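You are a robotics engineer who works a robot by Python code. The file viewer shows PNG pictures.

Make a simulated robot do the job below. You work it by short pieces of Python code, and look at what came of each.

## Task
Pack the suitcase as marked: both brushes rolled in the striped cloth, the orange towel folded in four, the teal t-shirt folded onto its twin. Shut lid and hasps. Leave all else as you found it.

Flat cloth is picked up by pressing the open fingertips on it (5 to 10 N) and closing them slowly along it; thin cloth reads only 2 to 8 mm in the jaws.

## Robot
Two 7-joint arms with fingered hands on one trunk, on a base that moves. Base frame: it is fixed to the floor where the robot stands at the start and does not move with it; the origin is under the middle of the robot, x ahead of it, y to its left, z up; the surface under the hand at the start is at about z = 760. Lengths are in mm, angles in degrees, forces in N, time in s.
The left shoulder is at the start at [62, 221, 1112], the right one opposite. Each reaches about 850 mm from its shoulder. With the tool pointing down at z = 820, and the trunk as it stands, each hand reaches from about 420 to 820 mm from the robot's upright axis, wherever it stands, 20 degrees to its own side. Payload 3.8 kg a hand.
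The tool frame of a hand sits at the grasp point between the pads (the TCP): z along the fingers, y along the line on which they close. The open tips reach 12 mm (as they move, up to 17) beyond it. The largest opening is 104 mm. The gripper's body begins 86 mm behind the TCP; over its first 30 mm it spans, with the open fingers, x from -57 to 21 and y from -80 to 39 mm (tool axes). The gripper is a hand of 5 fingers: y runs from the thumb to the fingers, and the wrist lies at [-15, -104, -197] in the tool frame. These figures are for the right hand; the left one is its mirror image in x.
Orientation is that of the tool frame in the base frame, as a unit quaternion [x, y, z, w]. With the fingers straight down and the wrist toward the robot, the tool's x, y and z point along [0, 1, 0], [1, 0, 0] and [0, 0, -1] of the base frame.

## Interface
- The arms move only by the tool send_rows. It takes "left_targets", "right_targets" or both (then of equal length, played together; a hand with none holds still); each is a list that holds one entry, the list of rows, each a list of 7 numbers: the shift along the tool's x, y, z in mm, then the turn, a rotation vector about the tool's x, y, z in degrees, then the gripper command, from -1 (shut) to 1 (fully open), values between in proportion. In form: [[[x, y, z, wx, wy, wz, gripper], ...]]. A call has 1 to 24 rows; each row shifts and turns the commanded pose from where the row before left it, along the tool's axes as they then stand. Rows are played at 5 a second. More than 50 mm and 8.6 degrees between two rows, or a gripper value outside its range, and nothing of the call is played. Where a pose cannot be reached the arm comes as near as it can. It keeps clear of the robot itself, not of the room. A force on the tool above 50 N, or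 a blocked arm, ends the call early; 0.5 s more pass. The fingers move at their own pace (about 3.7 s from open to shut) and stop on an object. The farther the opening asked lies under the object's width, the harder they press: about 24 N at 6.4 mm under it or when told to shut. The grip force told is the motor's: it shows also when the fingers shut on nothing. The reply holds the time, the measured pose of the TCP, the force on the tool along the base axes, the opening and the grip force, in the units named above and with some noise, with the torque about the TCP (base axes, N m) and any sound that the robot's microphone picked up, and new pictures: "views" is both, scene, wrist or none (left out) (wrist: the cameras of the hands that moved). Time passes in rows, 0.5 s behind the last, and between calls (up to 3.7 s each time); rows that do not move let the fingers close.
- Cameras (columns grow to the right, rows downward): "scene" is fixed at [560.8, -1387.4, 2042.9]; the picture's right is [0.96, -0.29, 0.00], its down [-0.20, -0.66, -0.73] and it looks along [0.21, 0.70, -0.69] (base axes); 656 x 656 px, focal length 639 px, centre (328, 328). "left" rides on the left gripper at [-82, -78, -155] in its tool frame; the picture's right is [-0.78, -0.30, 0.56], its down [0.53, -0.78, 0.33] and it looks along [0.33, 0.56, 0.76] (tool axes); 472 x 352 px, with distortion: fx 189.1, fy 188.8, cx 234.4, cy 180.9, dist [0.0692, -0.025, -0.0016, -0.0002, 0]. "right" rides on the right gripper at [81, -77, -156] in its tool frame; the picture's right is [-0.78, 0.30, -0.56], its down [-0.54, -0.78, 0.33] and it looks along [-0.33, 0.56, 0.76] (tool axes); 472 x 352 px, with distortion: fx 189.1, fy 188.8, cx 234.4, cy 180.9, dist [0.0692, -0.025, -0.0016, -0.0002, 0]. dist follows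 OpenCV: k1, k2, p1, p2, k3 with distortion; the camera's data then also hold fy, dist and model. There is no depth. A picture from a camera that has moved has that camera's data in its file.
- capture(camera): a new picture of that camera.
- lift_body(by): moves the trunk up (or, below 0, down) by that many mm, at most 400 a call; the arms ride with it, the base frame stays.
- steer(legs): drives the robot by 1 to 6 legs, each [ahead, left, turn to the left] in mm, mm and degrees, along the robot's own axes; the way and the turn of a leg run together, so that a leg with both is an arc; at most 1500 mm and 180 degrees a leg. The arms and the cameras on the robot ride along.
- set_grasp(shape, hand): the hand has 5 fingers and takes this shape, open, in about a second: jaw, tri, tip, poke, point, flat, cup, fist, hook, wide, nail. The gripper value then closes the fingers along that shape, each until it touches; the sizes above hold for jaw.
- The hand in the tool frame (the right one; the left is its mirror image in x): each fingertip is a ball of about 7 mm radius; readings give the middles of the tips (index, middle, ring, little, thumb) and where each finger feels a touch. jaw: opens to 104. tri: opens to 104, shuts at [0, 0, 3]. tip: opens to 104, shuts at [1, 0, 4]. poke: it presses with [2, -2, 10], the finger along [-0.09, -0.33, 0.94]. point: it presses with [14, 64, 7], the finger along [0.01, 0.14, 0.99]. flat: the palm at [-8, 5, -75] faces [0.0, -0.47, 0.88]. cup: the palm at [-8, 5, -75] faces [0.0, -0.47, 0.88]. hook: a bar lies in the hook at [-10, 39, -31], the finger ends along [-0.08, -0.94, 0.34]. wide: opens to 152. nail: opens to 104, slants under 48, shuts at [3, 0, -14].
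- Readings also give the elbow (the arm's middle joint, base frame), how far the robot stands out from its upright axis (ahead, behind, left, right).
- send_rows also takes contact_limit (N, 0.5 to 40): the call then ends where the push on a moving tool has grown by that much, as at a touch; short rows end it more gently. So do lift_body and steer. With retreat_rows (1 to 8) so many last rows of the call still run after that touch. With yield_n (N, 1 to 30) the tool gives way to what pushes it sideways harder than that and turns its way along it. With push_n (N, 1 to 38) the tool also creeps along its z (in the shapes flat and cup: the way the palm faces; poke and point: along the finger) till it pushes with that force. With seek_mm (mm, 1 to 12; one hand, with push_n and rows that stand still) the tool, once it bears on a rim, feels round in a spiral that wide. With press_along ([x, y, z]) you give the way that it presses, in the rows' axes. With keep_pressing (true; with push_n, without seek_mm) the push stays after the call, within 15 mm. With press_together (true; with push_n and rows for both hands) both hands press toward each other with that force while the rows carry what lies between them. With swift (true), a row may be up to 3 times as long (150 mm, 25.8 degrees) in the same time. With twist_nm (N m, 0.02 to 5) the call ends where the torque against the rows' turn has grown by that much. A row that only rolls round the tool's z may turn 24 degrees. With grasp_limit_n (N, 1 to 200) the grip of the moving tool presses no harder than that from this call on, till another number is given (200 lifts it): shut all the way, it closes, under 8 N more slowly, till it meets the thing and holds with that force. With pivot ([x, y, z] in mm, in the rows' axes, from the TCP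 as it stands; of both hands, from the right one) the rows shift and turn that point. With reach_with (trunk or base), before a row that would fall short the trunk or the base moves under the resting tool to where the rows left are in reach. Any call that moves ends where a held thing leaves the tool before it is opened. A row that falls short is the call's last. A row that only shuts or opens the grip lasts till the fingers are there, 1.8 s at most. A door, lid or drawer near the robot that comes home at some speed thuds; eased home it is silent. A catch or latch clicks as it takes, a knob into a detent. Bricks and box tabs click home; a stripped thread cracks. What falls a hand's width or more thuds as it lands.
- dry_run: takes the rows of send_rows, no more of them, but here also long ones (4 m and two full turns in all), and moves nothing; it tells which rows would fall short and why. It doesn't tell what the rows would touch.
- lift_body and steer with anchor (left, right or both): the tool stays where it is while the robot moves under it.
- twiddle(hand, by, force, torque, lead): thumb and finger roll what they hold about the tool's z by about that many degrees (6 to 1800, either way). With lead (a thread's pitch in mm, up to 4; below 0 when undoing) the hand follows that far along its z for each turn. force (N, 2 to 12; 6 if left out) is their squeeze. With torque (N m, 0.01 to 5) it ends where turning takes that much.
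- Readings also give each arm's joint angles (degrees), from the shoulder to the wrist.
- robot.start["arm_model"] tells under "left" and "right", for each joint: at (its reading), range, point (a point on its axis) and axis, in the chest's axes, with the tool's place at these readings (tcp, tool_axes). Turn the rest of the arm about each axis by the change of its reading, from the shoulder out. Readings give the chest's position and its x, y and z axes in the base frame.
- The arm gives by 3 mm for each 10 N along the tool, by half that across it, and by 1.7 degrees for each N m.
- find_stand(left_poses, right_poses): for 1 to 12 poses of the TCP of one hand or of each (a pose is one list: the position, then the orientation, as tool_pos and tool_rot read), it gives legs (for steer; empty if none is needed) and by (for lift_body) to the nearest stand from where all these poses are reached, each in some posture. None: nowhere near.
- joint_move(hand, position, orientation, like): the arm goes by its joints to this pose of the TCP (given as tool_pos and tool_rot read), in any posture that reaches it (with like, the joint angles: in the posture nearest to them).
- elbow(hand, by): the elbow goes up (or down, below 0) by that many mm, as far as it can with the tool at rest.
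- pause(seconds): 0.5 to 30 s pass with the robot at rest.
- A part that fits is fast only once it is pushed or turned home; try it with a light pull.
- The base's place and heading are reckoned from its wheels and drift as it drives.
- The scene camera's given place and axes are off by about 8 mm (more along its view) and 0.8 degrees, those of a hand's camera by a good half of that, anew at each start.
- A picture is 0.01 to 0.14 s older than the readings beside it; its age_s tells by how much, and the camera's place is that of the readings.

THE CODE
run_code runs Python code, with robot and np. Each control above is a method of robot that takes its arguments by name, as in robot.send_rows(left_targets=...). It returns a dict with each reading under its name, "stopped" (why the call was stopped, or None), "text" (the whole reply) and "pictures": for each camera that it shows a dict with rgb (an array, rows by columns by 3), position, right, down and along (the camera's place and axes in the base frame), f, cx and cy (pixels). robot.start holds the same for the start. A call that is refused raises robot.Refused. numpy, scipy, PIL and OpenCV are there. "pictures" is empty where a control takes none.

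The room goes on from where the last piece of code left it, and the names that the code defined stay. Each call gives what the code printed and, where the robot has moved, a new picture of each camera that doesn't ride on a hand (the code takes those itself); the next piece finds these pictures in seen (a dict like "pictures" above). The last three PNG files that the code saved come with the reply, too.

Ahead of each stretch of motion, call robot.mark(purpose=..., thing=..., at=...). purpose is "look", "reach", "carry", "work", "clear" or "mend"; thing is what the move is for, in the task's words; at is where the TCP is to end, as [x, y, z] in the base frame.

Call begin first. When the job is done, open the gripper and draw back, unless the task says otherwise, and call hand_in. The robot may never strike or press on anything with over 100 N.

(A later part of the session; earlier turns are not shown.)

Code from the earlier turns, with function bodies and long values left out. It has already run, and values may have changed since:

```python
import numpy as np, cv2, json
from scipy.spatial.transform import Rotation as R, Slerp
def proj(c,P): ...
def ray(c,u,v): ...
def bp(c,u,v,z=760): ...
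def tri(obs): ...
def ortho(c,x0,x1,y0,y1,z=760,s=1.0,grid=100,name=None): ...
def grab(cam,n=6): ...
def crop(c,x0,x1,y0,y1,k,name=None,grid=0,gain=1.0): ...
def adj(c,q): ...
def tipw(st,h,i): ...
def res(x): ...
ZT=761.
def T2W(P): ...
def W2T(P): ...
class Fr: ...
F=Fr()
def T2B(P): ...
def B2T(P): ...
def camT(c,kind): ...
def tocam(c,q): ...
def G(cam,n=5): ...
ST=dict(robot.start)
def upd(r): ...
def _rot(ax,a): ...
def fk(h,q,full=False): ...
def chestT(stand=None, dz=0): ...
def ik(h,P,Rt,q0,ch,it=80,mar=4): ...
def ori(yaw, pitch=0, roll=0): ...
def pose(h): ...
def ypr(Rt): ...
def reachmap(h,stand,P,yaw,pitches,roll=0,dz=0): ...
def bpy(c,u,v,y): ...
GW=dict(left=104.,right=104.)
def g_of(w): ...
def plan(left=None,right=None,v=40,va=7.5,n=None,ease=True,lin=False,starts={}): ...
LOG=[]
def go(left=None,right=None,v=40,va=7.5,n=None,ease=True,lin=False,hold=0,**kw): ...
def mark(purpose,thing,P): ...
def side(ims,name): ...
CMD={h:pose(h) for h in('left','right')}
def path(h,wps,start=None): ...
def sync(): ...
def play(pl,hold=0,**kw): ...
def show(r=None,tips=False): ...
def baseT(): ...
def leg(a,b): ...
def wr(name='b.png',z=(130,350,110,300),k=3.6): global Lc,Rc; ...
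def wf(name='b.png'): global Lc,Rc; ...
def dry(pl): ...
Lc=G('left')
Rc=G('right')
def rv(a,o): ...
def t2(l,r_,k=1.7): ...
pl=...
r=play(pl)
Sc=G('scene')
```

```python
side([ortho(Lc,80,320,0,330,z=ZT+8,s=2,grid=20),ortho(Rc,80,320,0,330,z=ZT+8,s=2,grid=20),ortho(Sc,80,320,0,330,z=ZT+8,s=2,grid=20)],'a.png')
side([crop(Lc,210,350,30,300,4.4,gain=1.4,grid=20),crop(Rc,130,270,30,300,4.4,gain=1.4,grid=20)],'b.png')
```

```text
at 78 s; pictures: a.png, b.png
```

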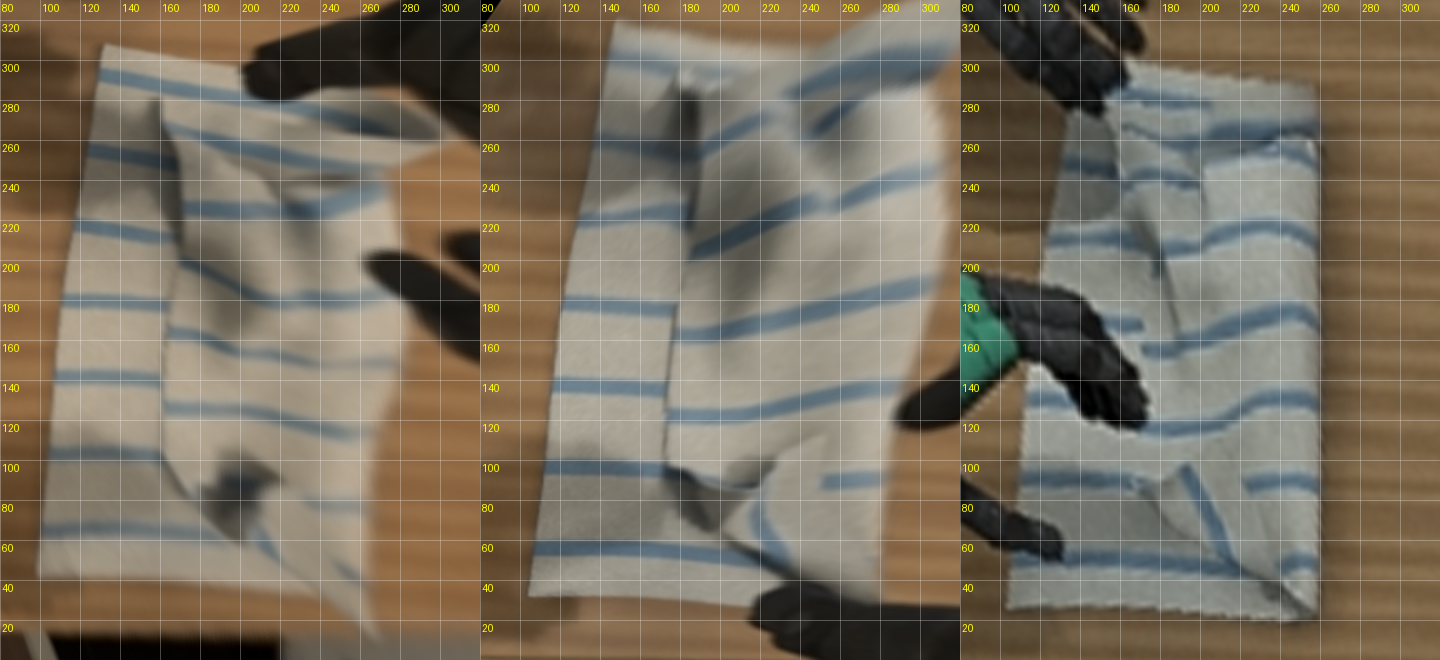

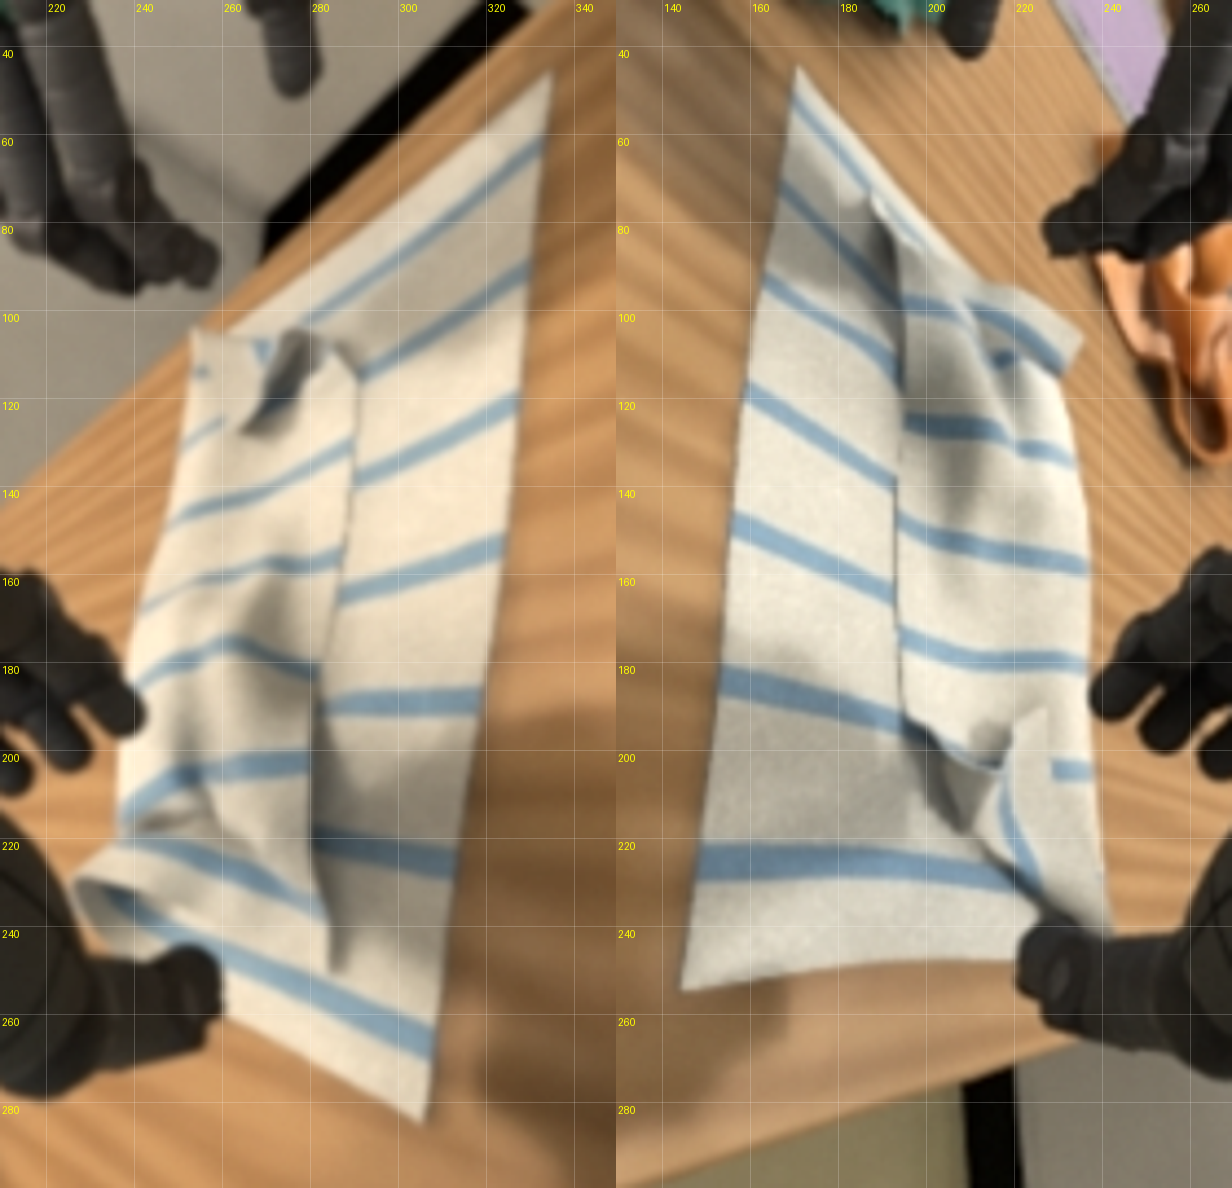

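```python
def pq(P,o): return [*map(float,T2B(P)),*map(float,(F.R*(o if isinstance(o,R) else ori(*o))).as_quat())]
for a in(15,25,35,45):
    print(a,robot.find_stand(left_poses=[pq([135,262,776],(-90,0)),pq([272,235,797],rv(a,(-90,0)))],right_poses=[pq([120,70,776],(90,0)),pq([268,85,797],rv(a,(90,0)))])['text'].replace('\n',' '))
    for y in (90,70):
        pl=plan(left=[([135,262,830],(-y,0)),([272,235,797],rv(a,(-y,0)))],right=[([120,70,830],(y,0)),([268,85,797],rv(a,(y,0)))]);print('  ',y,dry(pl)[:330])
# heights on the bundle
print(tri([(Lc,210+73/4.4-.5,30+878/4.4-.5),(Rc,130+(1083-616)/4.4-.5,30+338/4.4-.5)]))
print(tri([(Lc,210+345/4.4-.5,30+556/4.4-.5),(Rc,130+(899-616)/4.4-.5,30+635/4.4-.5)]))
print(tri([(Lc,210+550/4.4-.5,30+72/4.4-.5),(Rc,130+(681-616)/4.4-.5,30+990/4.4-.5)]))
print(tri([(Lc,210+425/4.4-.5,30+1123/4.4-.5),(Rc,130+(797-616)/4.4-.5,30+66/4.4-.5)]))
```

```text
15 legs: [[75.0, 75.0, 0.0]] by: -100.0
   90 left hand would fall short: row 12 (row 12: the arm is stretched; short by 5.0 mm and 0.0 degrees; the last pose is in reach with the trunk moved by -100.0 mm; with reach_with the robot looks for a place from which the rows are in reach)
right hand would fall short: row 12 (row 12: the arm is stretched; short by 5.0 mm and 0.0 d
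   70 every row is in reach
25 legs: [[75.0, 75.0, 0.0]] by: -100.0
   90 left hand would fall short: row 11, 12 (row 11: the arm is stretched; short by 5.0 mm and 1.0 degrees; the last pose is in reach with the trunk moved by -150.0 mm; with reach_with the robot looks for a place from which the rows are in reach)
right hand would fall short: row 11, 12 (row 11: the arm is stretched; short by 4.0 mm a
   70 right hand would fall short: row 10 (row 10: the arm is stretched; short by 4.0 mm and 0.0 degrees; the last pose is in reach with the trunk moved by -100.0 mm; with reach_with the robot looks for a place from which the rows are in reach)
35 legs: [[75.0, 75.0, 0.0]] by: -100.0
   90 left hand would fall short: row 10, 11 (row 10: the arm is stretched; short by 24.0 mm and 4.0 degrees; the last pose is in reach with the trunk moved by -150.0 mm; with reach_with the robot looks for a place from which the rows are in reach)
right hand would fall short: row 10, 11 (row 10: the arm is stretched; short by 23.0 mm
   70 left hand would fall short: row 10 (row 10: the arm is stretched; short by 25.0 mm and 3.0 degrees; the last pose is in reach with the trunk moved by -150.0 mm; with reach_with the robot looks for a place from which the rows are in reach)
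right hand would fall short: row 10 (row 10: the arm is stretched; short by 25.0 mm and 3.0
45 legs: None by: None
   90 left hand would fall short: row 11, 12, 13 (row 11: the arm is stretched; short by 10.0 mm and 2.0 degrees; no clear posture reaches the last pose from here; it does with the base 100.0 mm ahead and 0.0 to the left and the trunk moved by -150.0; with reach_with the robot looks for a place from which the rows are in reach)
right 
   70 left hand would fall short: row 10, 11 (row 10: the arm is stretched; short by 23.0 mm and 5.0 degrees; the last pose is in reach with the trunk moved by -150.0 mm; with reach_with the robot looks for a place from which the rows are in reach)
right hand would fall short: row 10, 11 (row 10: the arm is stretched; short by 24.0 mm
(array([254.4, 263. , 801.3]), [6.11421853275123, 6.114218532751154])
(array([200.8, 138.8, 738.5]), [5.2612498468379325, 5.26124984683782])
(array([104.3,  32.3, 764.2]), [2.3824032034614286, 2.382403203461478])
(array([136.3, 307.7, 771.9]), [5.663110025827123, 5.6631100258270735])
at 78 s; pictures: scene
```

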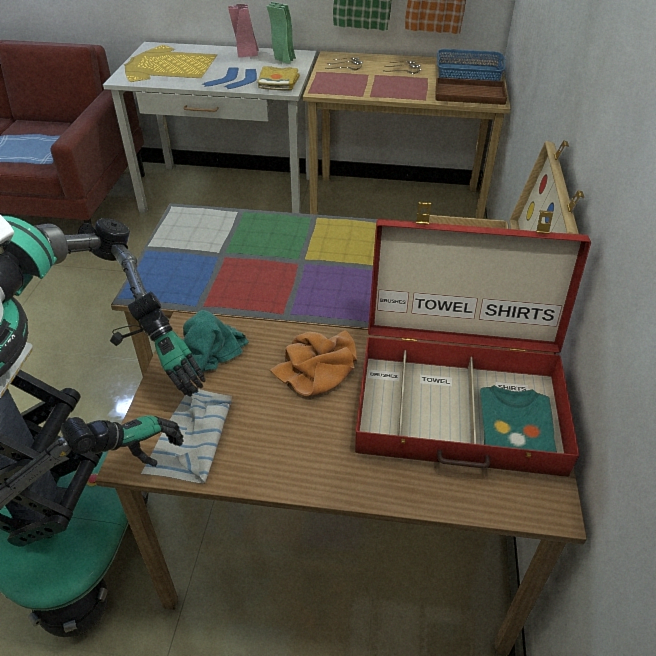

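```python
mark('work','striped cloth',[248,215,800])
pl=plan(left=[([215,222,822],(-75,0),10),([220,216,806],(-80,0),4)],right=[([220,98,815],(75,0),10),([226,104,798],(80,0),4)],v=14,va=5);print(dry(pl))
r=play(pl,hold=1);show(r)
r=go(left=[(None,None,4)],right=[(None,None,4)],n=8,push_n=2);show(r)
r=go(left=[(CMD['left'][0]+[25,0,0],None,4)],right=[(CMD['right'][0]+[25,0,0],None,4)],n=7,push_n=2);show(r)
wf('b.png');Sc=G('scene')
side([ortho(Lc,80,320,0,330,z=ZT+4,s=2,grid=20),ortho(Rc,80,320,0,330,z=ZT+4,s=2,grid=20),ortho(Sc,80,320,0,330,z=ZT+4,s=2,grid=20)],'a.png')
```

```text
every row is in reach
L [219.6 215.6 805.5] ypr [-80.1  -0.1  -0.4] w 4.3 gf 0.0 F [0.  0.  0.2] q [68, 33, -60, 82, 86, -67, -43]
R [225.5 104.3 798.2] ypr [79.9  0.3  0.2] w 5.0 gf 0.0 F [-0.1 -0.   0. ] q [58, 24, -44, 78, 74, -77, -47]
t 80.9 stopped None {}
L [220.  215.7 804.8] ypr [-80.1  -0.1  -0.4] w 4.7 gf 0.1 F [-0.6  0.4  1.6] q [68, 33, -60, 82, 86, -67, -43]
R [226.  104.  791.8] ypr [79.9  0.3  0.2] w 3.7 gf 0.0 F [ 0.1 -0.   0. ] q [58, 23, -44, 78, 73, -76, -48]
t 82.7 stopped None {'left_mean force': [-0.45, 0.31, 1.85], 'right_mean force': [0.03, -0.08, 0.02]}
L [244.5 215.5 805.2] ypr [-80.1  -0.1  -0.4] w 3.7 gf 0.1 F [-0.3  0.2  1.3] q [70, 29, -60, 74, 87, -69, -47]
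R [250.6 103.8 788.5] ypr [79.9  0.3  0.3] w 3.7 gf 0.0 F [-0.4  0.1  1.1] q [61, 20, -44, 69, 74, -76, -52]
t 84.6 stopped None {'right_touch': [[10.2, 10.2, 11.7], None, None, None, None]}
at 85 s; pictures: scene, b.png, a.png
```

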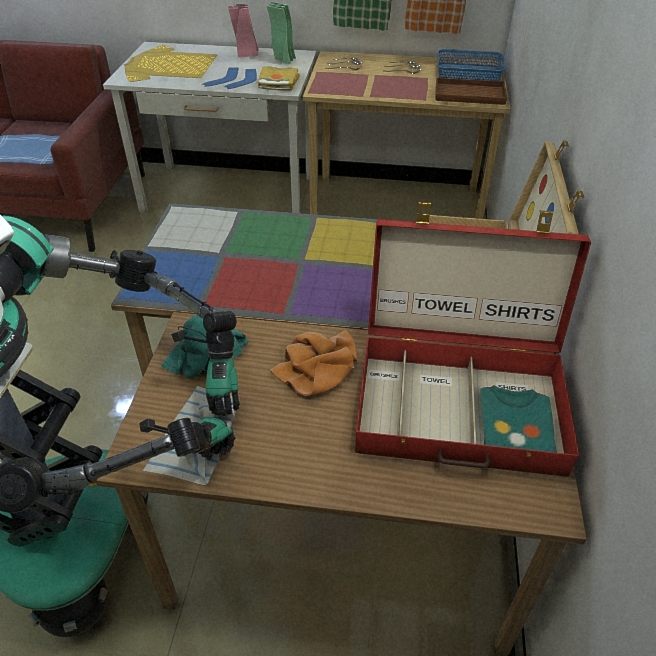

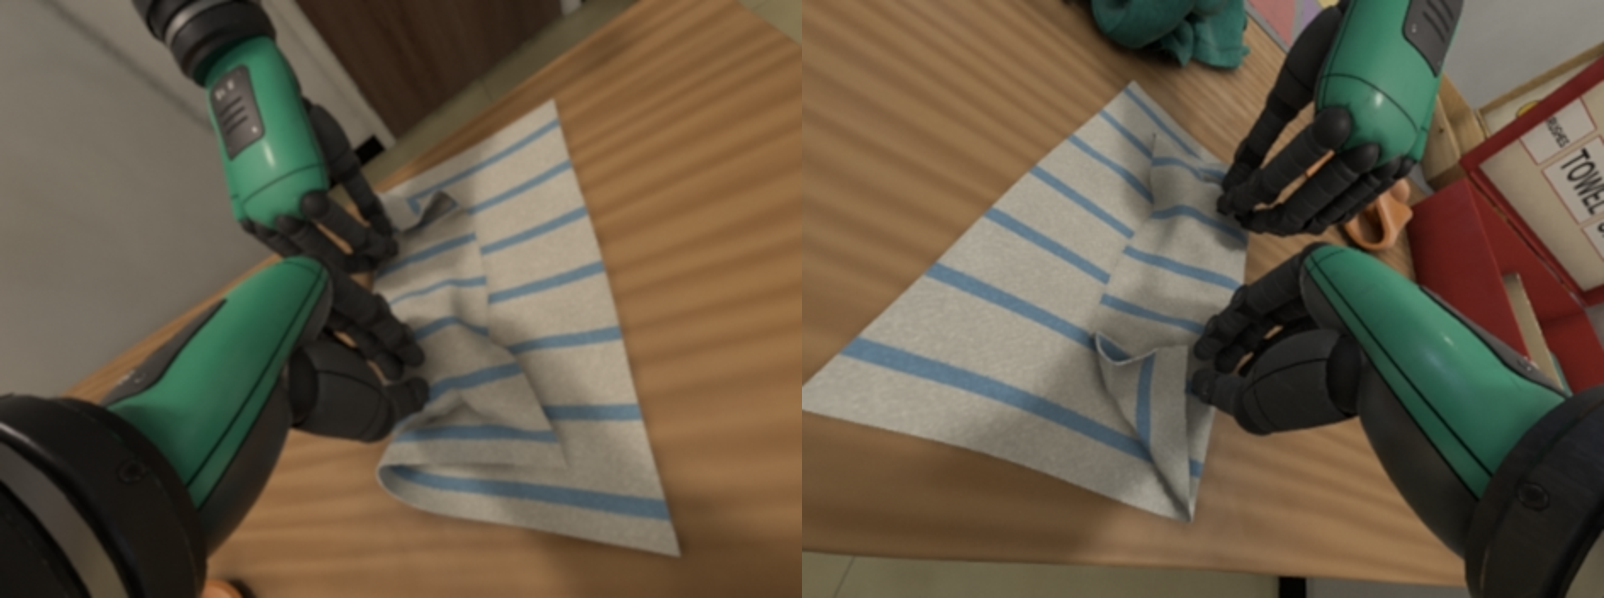

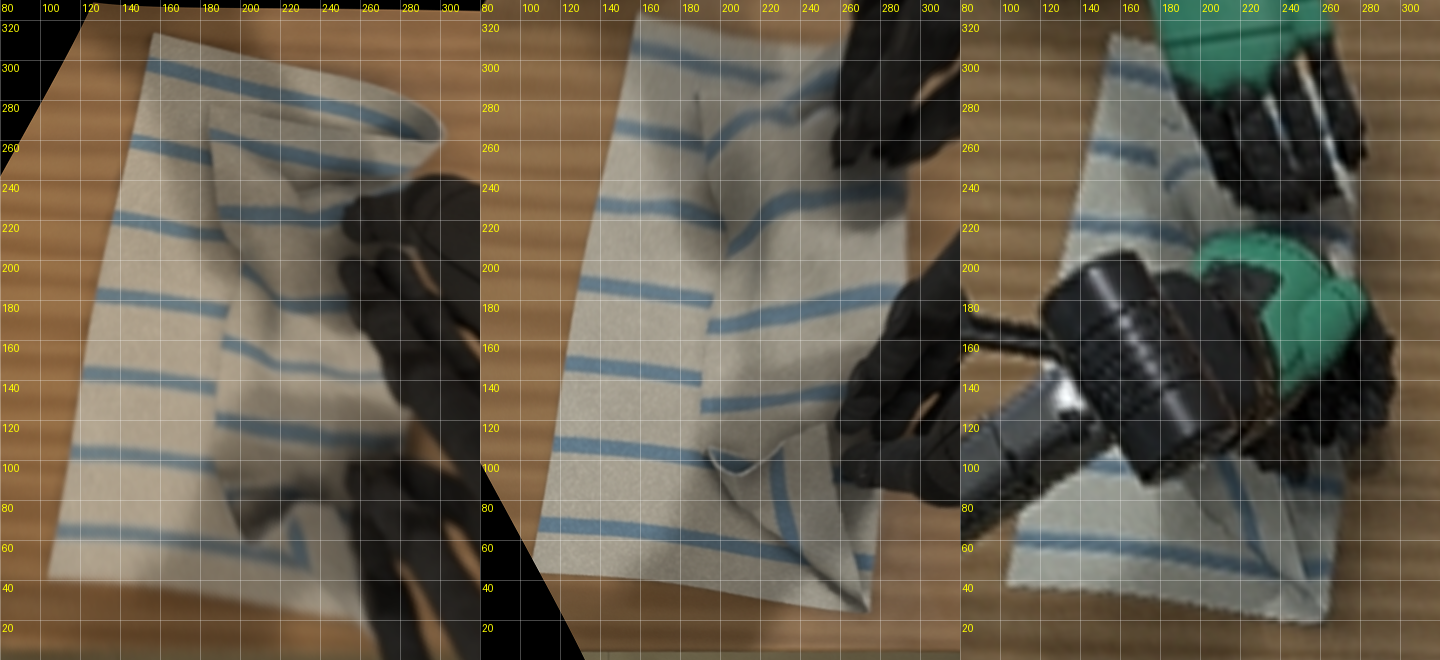

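```python
def settle():
    for h in('left','right'):
        if np.linalg.norm(ST[h+'_contact_force'])<2.0 and np.linalg.norm(CMD[h][0]-pose(h)[0])>1.8: CMD[h]=(pose(h)[0],CMD[h][1])
def pinch(hs,w0,shift=0.4,push=8,n=None,w1=12):
    # hands already ~3 mm over the cloth; press, then close with the fingers (nearly) at rest
    r=go(**{h:[(None,None,GW[h])] for h in hs},n=5,push_n=push)
    z={h:pose(h)[0][2] for h in hs}
    n=n or int(np.ceil((w0-w1)/4))
    r=go(**{h:[(CMD[h][0]+CMD[h][1].apply([0,1,0])*shift*(w0-w1),None,w1)] for h in hs},n=n,ease=False,push_n=push)
    r=go(**{h:[(None,None,0)] for h in hs},n=1,hold=2)
    for h in hs:
        P,Rt=pose(h);f=F.R.inv().apply(ST[h+'_contact_force']);CMD[h]=(P-[0,0,0.5*max(f[2],0)],Rt)
    print('z at press',z);show(r);return r
mark('reach','striped cloth',[161,265,777])
pl=plan(left=[([238,220,822],None,10),([180,255,820],(-95,1),45),([161,265,792],(-101,1.5),58)],right=[([244,100,806],None,10),([160,88,812],(79,1),45),([127,85,792],(79,1.5),58)],v=18,va=5);print(dry(pl))
r=play(pl,hold=1);settle();show(r)
Lc=G('left');Rc=G('right');side([crop(Lc,0,472,0,352,1.7),crop(Rc,0,472,0,352,1.7)],'b.png')
side([ortho(Lc,60,320,0,340,z=ZT+4,s=2,grid=20),ortho(Rc,60,320,0,340,z=ZT+4,s=2,grid=20)],'a.png')
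```

```text
every row is in reach
L [161.5 265.  791.3] ypr [-100.8    1.6    0.2] w 57.7 gf 0.1 F [-0.  -0.1  0.1] q [61, 41, -56, 88, 96, -76, -66]
R [127.4  85.4 790.7] ypr [78.9  1.4 -0.4] w 57.0 gf 0.0 F [-0.1  0.2  0.2] q [42, 38, -40, 106, 72, -74, -37]
t 87.1 stopped None {}
at 87 s; pictures: scene, b.png, a.png
```

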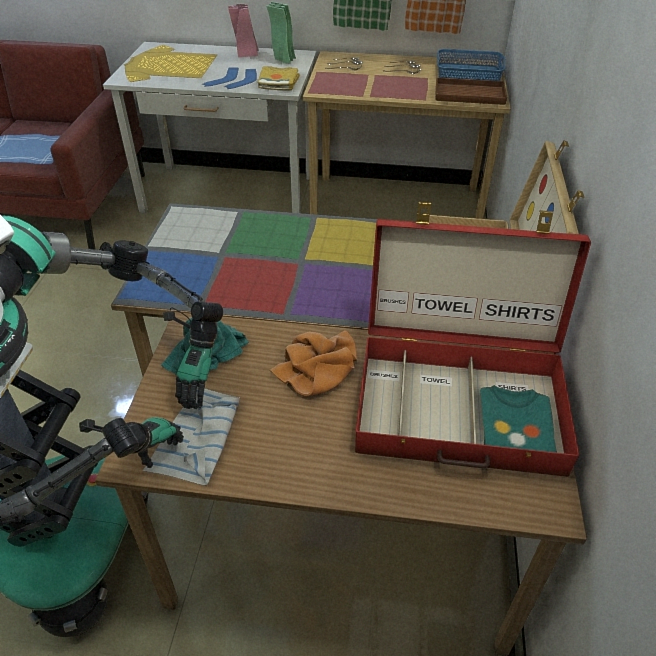

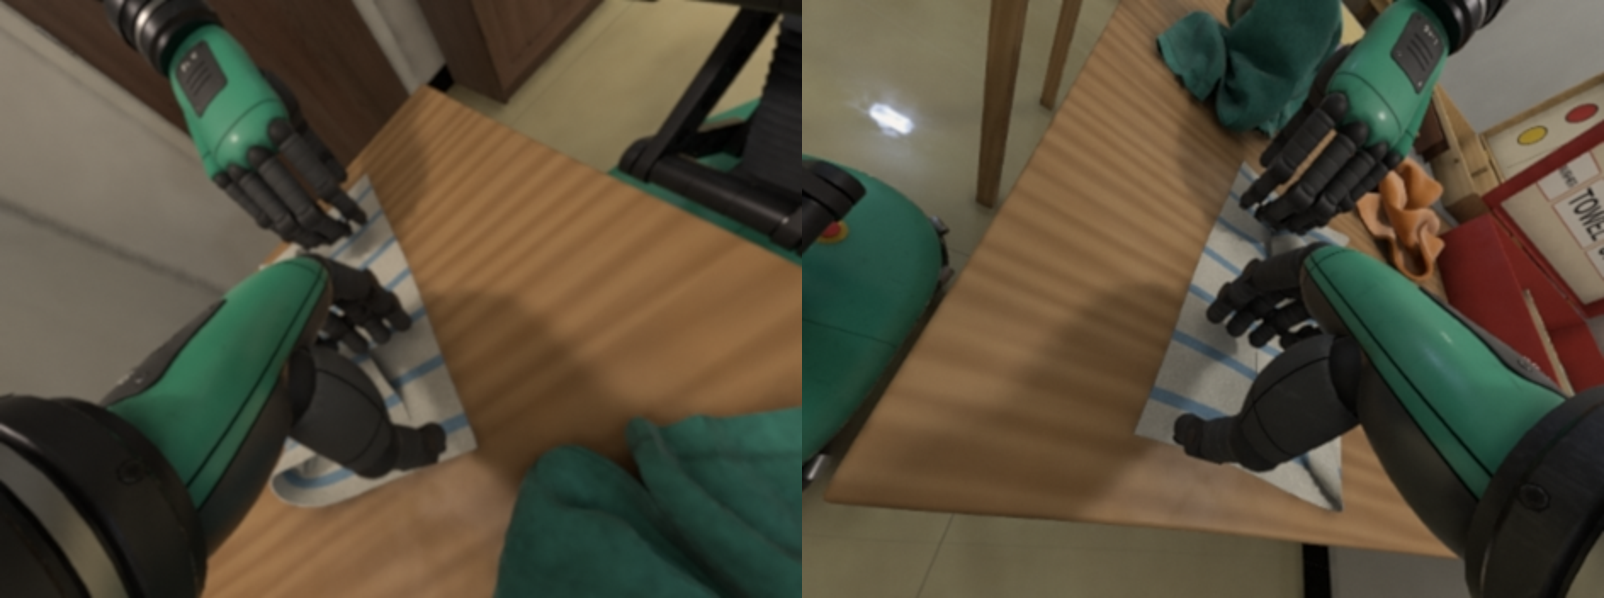

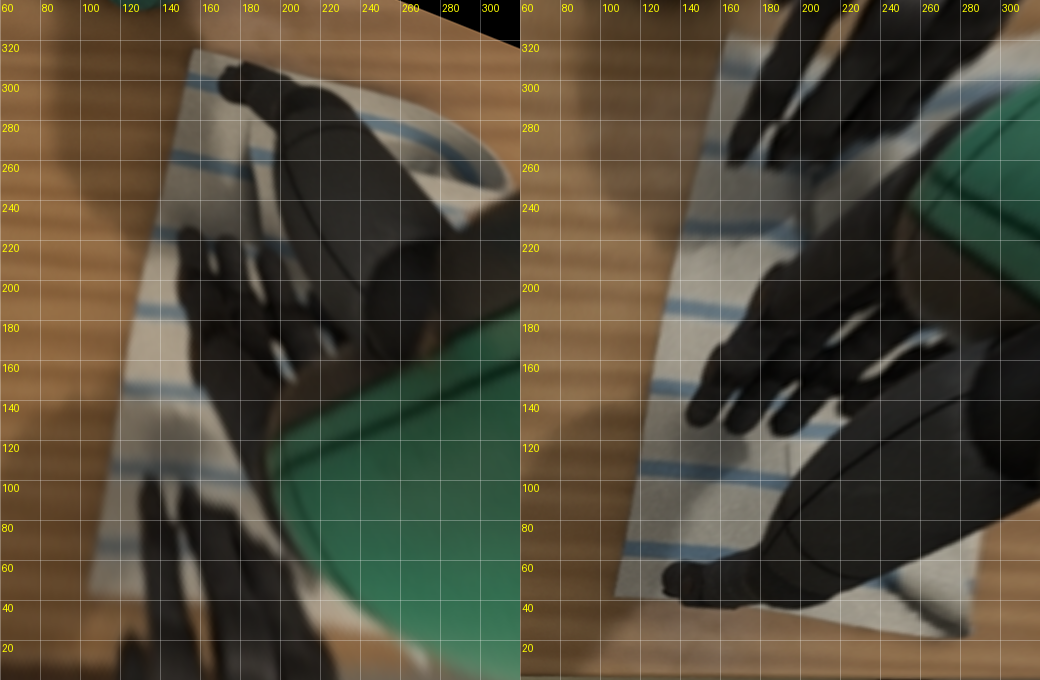

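```python
r=go(left=[([160,267,778.5],None,58)],right=[([127,85,778.5],None,58)],n=2)
r=pinch(('left','right'),58,shift=0.4,push=8)
wf('b.png');Sc=G('scene');crop(Sc,120,320,340,500,5,'a.png',gain=1.3)
```

```text
z at press {'left': np.float64(776.0), 'right': np.float64(776.7)}
L [158.1 250.5 775.6] ypr [-100.7    2.     0.4] w 4.7 gf 24.3 F [-0.3 -1.1  3.9] q [60, 39, -57, 88, 94, -74, -66]
R [131.8 100.7 776.6] ypr [78.8  1.7 -0.5] w 0.0 gf 23.8 F [1.4 0.2 6.7] q [42, 35, -42, 104, 70, -72, -38]
t 93.7 stopped None {'left_mean force': [-0.23, -0.63, 3.95], 'right_mean force': [-0.09, -0.02, 6.49]}
at 101 s; pictures: scene, b.png, a.png
```

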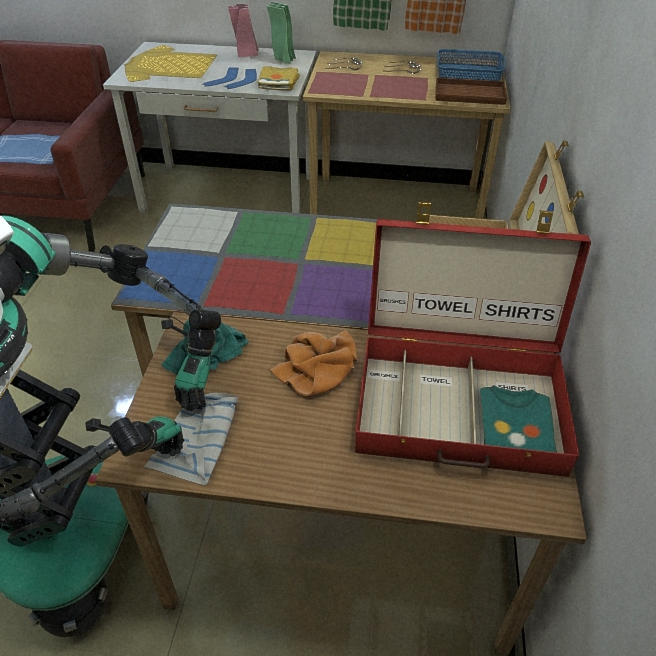

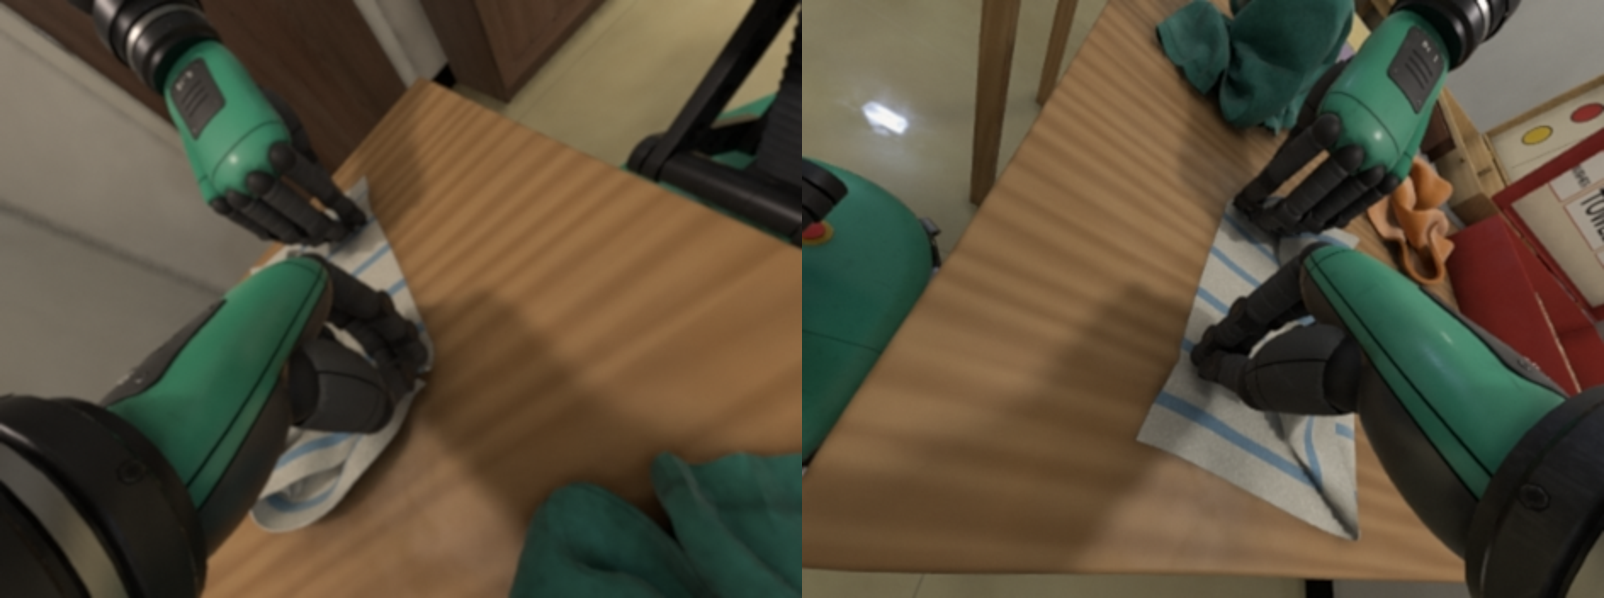

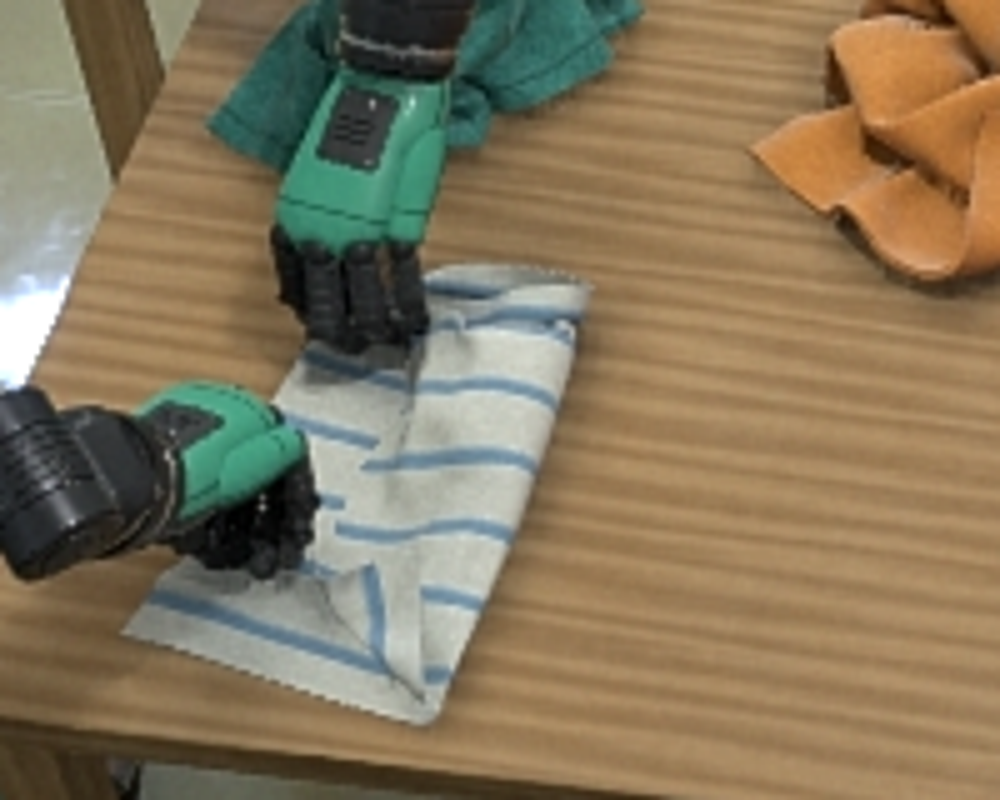

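```python
import re,ast
def parse(t):
    d={}
    for l in t.split('\n'):
        if ': ' in l:
            k,v=l.split(': ',1)
            try:d[k]=ast.literal_eval(v)
            except Exception:d[k]=v
    return d
def cop(d,h):
    Rt=R.from_quat(d[h+'_tool_rot']);f=Rt.inv().apply(d[h+'_contact_force']);t=Rt.inv().apply(d[h+'_wrist_torque'])*1000
    t=t-np.cross([0,0,11],f)
    return f,np.array([-t[1]/f[2],t[0]/f[2]]) if abs(f[2])>1 else None
for t in LOG[-18:]:
    d=parse(t)
    if 'left_tool_rot' in d and abs(d['right_contact_force'][2])>3:
        print(d['clock'])
        for h in('left','right'): print('   ',h,d[h+'_width'],d[h+'_tool_pos'][2],*cop(d,h),d[h+'_fingertips'][0],d[h+'_fingertips'][4],[v for k,v in d.items() if k.startswith('stopped')])
```

```text
53.7
    left 0.0 777.1 [-0.9 -0.5 -2.8] [-7.1 16.7] [-5.8, 5.7, 4.8] [0.2, 2.1, 3.3] []
    right 0.0 776.8 [-0.4  0.3 -4.6] [ 5.  -3.3] [7.6, 3.8, 4.6] [-1.2, 0.4, 3.4] []
65.8
    left 65.4 776.1 [ 0.5  0.6 -8.4] [ 10.5 -27.2] [-6.1, 40.8, 3.9] [1.4, -40.8, 3.2] []
    right 69.4 774.9 [-0.3  1.2 -8.8] [  2.8 -40.3] [6.4, 39.8, 4.4] [-0.2, -41.5, 4.1] []
69.1
    left 12.4 774.2 [  0.3  -2.3 -10. ] [-4.2 10.3] [-6.3, 10.5, 2.2] [-1.0, -1.4, -0.8] []
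    right 13.3 772.4 [-0.6 -0.7 -6.3] [ 5.3 19.8] [5.8, 11.2, 1.5] [1.5, -2.5, -1.1] []
70.5
    left 6.2 775.0 [ 1.1 -0.1 -9.8] [-4.7  3.8] [-6.1, 10.6, 2.6] [-1.1, -3.3, 0.3] []
    right 8.1 773.3 [ 0.4 -0.7 -8.2] [ 1.2 11.2] [5.5, 9.9, 2.6] [0.5, -2.5, 0.5] []
89.1
    left 58.3 776.0 [-0.1 -0.2 -7.8] [  4.7 -42.1] [-5.7, 35.4, 4.4] [-0.1, -37.5, 2.6] []
    right 58.6 776.7 [ 0.5  1.1 -9.3] [ -5.1 -44.5] [6.4, 36.0, 4.1] [0.2, -37.3, 2.8] []
93.7
    left 4.7 775.6 [-0.   1.3 -3.9] [1.1 2.1] [-9.5, 9.0, 3.9] [-1.0, 2.8, -2.2] []
    right 0.0 776.6 [-1.4  0.7 -6.7] [-6.8  1.6] [6.1, 3.6, 4.7] [-1.0, 0.2, 1.9] []
at 101 s; pictures: none, as the robot has not moved
```

```python
print(LOG[-2])
side([ortho(Lc,60,320,0,340,z=ZT+4,s=2,grid=20),ortho(Rc,60,320,0,340,z=ZT+4,s=2,grid=20),ortho(Sc,60,320,0,340,z=ZT+4,s=2,grid=20)],'a.png')
wr('b.png',(170,330,150,320),4.6)
```

```text
clock: 92.0
left_tool_pos: [539.9, -257.9, 775.2]
left_tool_rot: [0.953, -0.302, -0.002, 0.017]
left_contact_force: [-0.4, 0.2, 3.2]
left_wrist_torque: [-0.01, -0.01, 0.01]
left_width: 11.8
left_finger_force: 22.4
left_shape: jaw
left_fingertips: [[-6.0, 12.5, 3.5], [11.6, 12.5, 3.3], [27.9, 10.5, 0.6], [43.1, 11.9, -11.2], [-2.9, 0.7, -2.5]]
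left_joint angles: [59.8, 39.1, -57.0, 87.5, 94.3, -74.6, -65.6]
left_elbow: [447.1, 108.2, 968.0]
right_tool_pos: [453.4, -383.7, 774.8]
right_tool_rot: [0.305, 0.952, 0.012, 0.007]
right_contact_force: [0.7, 0.2, 2.7]
right_wrist_torque: [0.05, -0.03, -0.02]
right_width: 10.2
right_finger_force: 21.8
right_shape: jaw
right_fingertips: [[4.8, 10.2, 1.5], [-10.7, 11.7, 1.4], [-28.4, 10.6, 1.0], [-42.9, 12.5, -12.4], [0.7, -0.3, -1.4]]
right_joint angles: [42.4, 34.8, -41.7, 103.4, 70.1, -72.2, -37.6]
right_elbow: [85.9, -560.0, 912.2]
left joints allow a turn about the tool's z of: [120.0, -150.0]
right joints allow a turn about the tool's z of: [140.0, -150.0]
trunk travel left (down, up): [-195.0, 262.0]
robot x, y, heading: [47.9, -130.0, -25.0]
stands out: [580.0, 380.0, 470.0, 460.0]
chest position: [71.2, -142.0, 1120.1]
chest axes: [[0.8902, -0.4188, -0.1791], [0.4257, 0.9049, 0.0], [0.1621, -0.0762, 0.9838]]
stopped in row 12 (right hand): the held thing left the tool; the commanded pose is now the measured one
at 107 s; pictures: a.png, b.png
```

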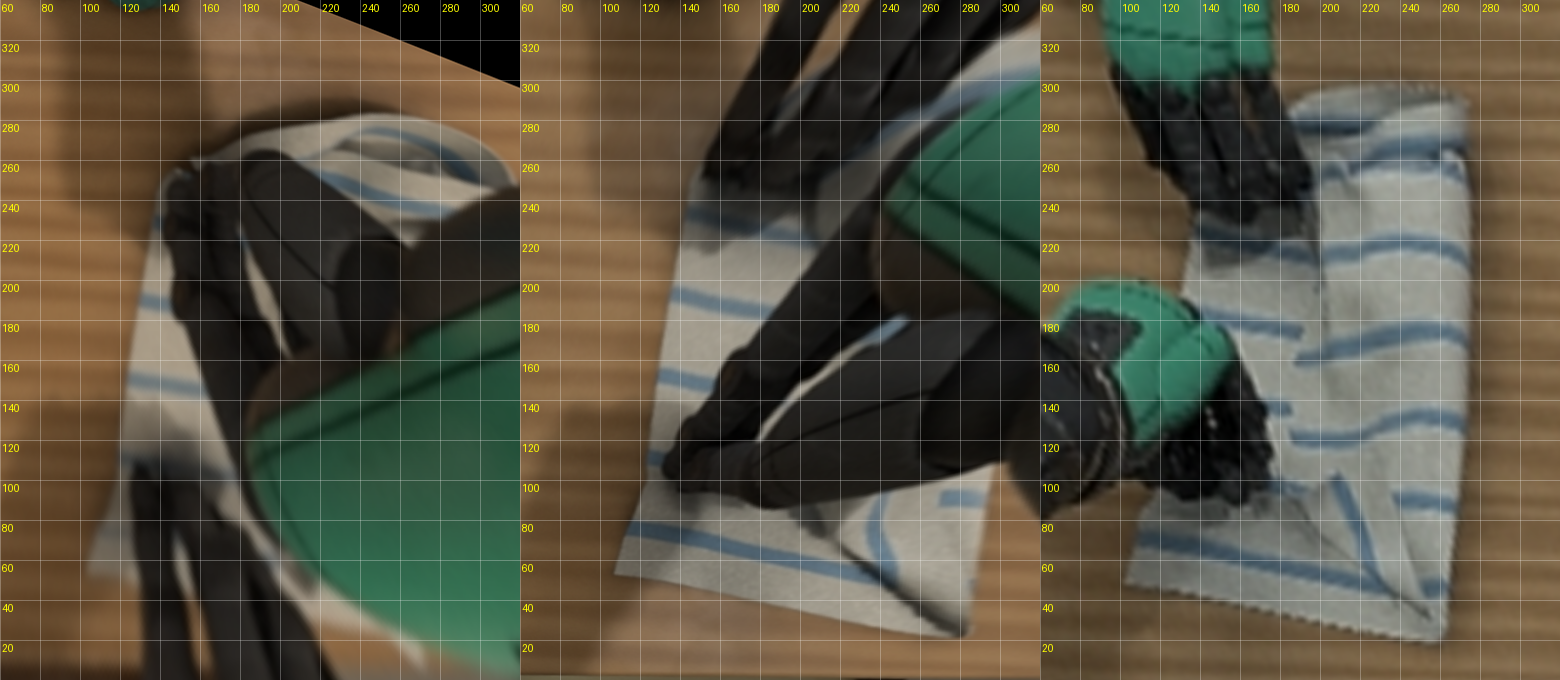

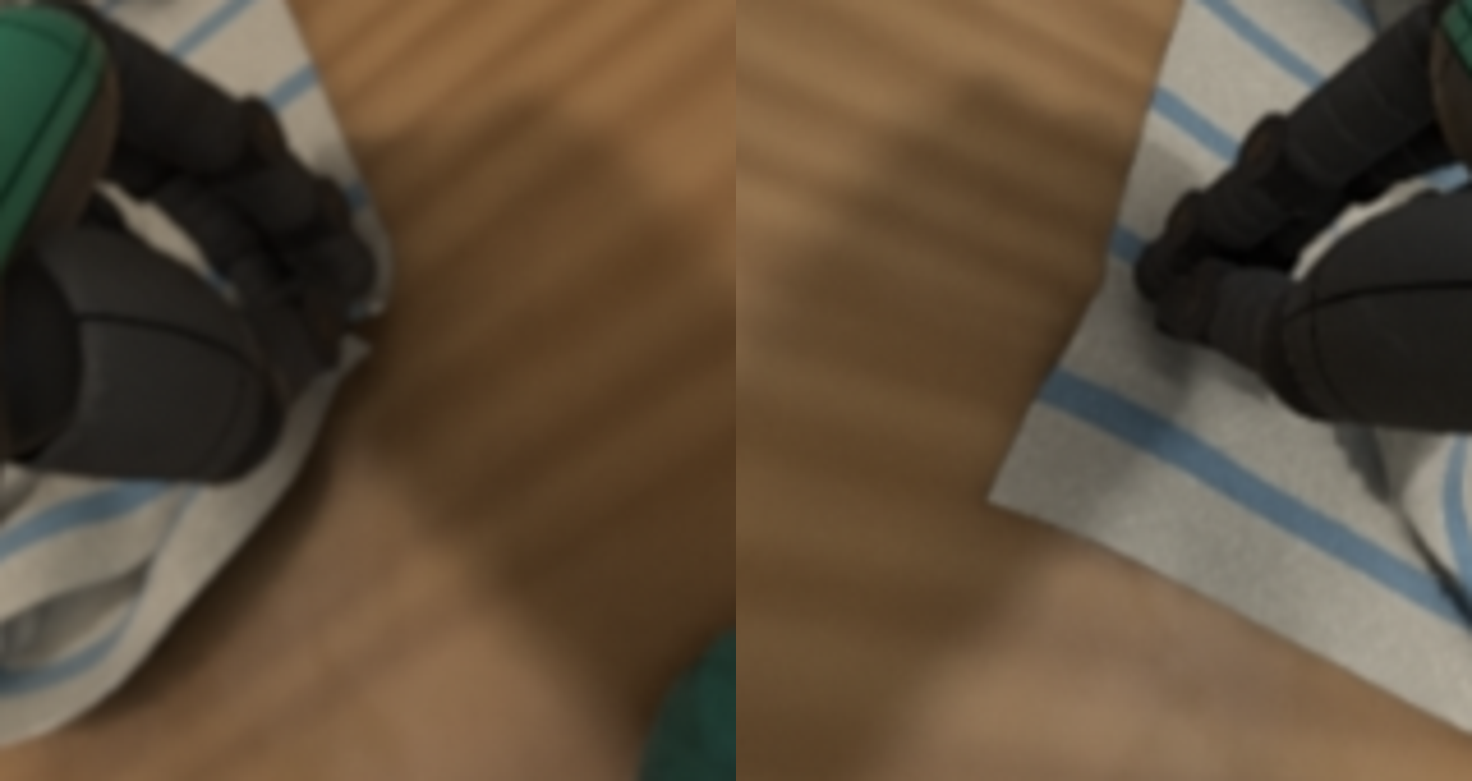

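```python
def pinch(hs,w0,shift=0.4,push=8,n=None,w1=14,sink=5):
    r=go(**{h:[(None,None,GW[h])] for h in hs},n=5,push_n=push)
    z={h:pose(h)[0][2] for h in hs};c={h:cop(ST,h) for h in hs}
    n=n or int(np.ceil((w0-w1)/4))
    r=go(**{h:[(CMD[h][0]+CMD[h][1].apply([0,1,0])*shift*(w0-w1)-[0,0,sink],None,w1)] for h in hs},n=n,ease=False,push_n=push)
    print('z at press',z,c,'closing:',r['stopped'],[(ST[h+'_width'],ST[h+'_tool_pos'][2],ST[h+'_contact_force'][2]) for h in hs])
    r=go(**{h:[(None,None,0)] for h in hs},n=1,hold=2)
    for h in hs:
        P,Rt=pose(h);f=F.R.inv().apply(ST[h+'_contact_force']);CMD[h]=(P-[0,0,0.5*max(f[2],0)],Rt)
    show(r);return r
mark('mend','striped cloth',[129.5,92,777])
r=go(right=[([131,100,790],None,10),([129.5,92,790],(79,1),66)],n=9,ease=False,hold=2);settle()
r=go(right=[([129.5,92,778.5],None,66)],n=2)
r=pinch(('right',),66)
wr('b.png',(170,330,150,320),4.6)
```

```text
z at press {'right': np.float64(775.8)} {'right': (array([ 0.4, -0.4, -8.8]), array([-8.6,  4.9]))} closing: None [(14.3, 775.5, 10.6)]
L [158.  250.9 775.3] ypr [-100.7    1.9    0.4] w 4.3 gf 24.0 F [-0.5 -0.4  3.6] q [60, 39, -57, 88, 94, -74, -66]
R [134.1 113.3 775.7] ypr [78.9  1.3 -0.1] w 5.9 gf 23.8 F [ 2.4  0.3 11. ] q [44, 33, -43, 102, 69, -73, -36]
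t 116.6 stopped None {'left_mean force': [-0.49, -0.54, 3.28], 'right_mean force': [1.58, 0.68, 10.09]}
at 117 s; pictures: scene, b.png
```

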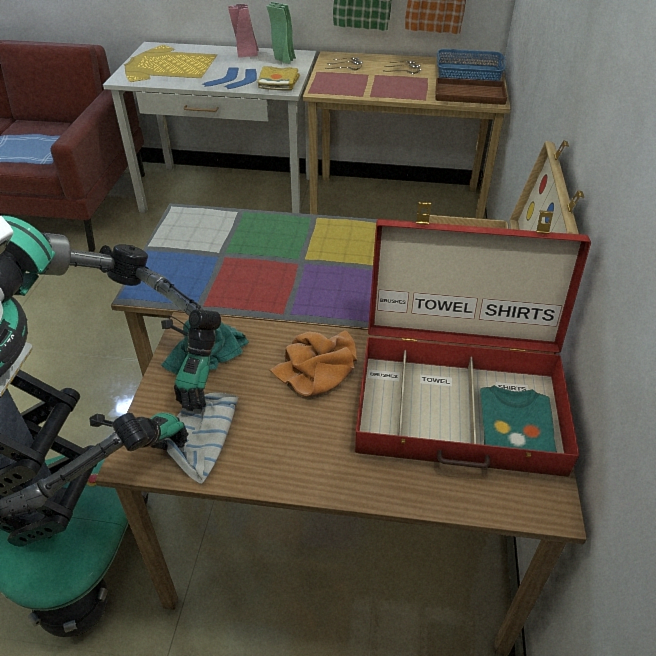

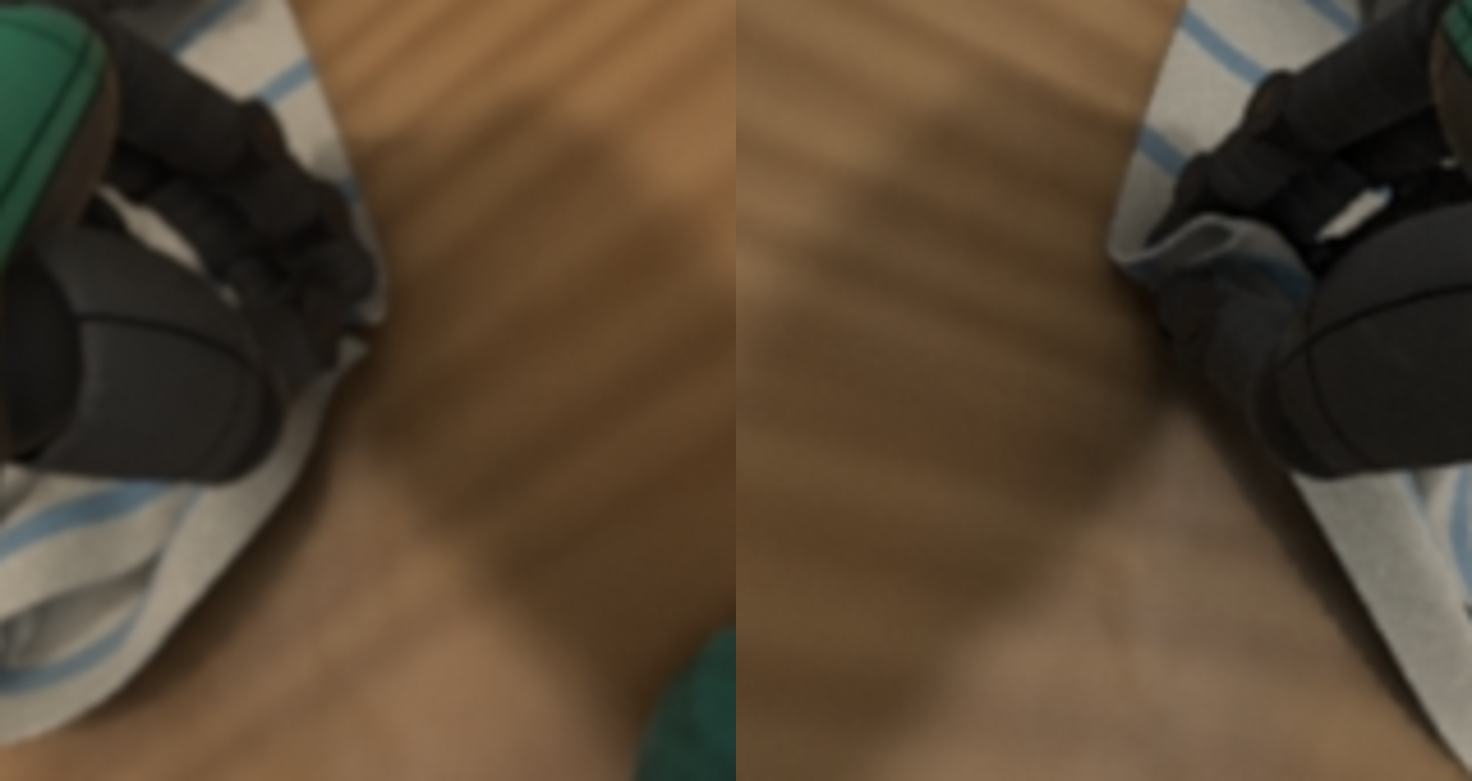

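```python
mark('work','striped cloth',[135,246,835])
pl=plan(left=[([145,250,783],None,0),([88,246,785],(-90,0),0)],right=[([125,112,783],None,0),([86,106,785],(90,0),0)],v=10,va=3);print(dry(pl))
r=play(pl);settle();show(r)
Sc=G('scene');crop(Sc,100,300,340,500,5,'a.png',gain=1.3)
wf('b.png')
side([ortho(Sc,40,280,0,340,z=ZT+4,s=2,grid=20),ortho(Sc,40,280,0,340,z=ZT+30,s=2,grid=20)],'c.png')
```

```text
every row is in reach
L [ 88.5 247.1 785.8] ypr [-90.    0.   -0.2] w 3.4 gf 24.1 F [ 0.1 -0.2  0.1] q [53, 51, -56, 111, 86, -66, -43]
R [ 85.2 105.1 784.5] ypr [90.1 -0.5  0.2] w 3.4 gf 23.8 F [-0.4  0.1 -0.1] q [42, 37, -43, 110, 74, -78, -42]
t 119.0 stopped None {}
at 119 s; pictures: scene, a.png, b.png, c.png
```

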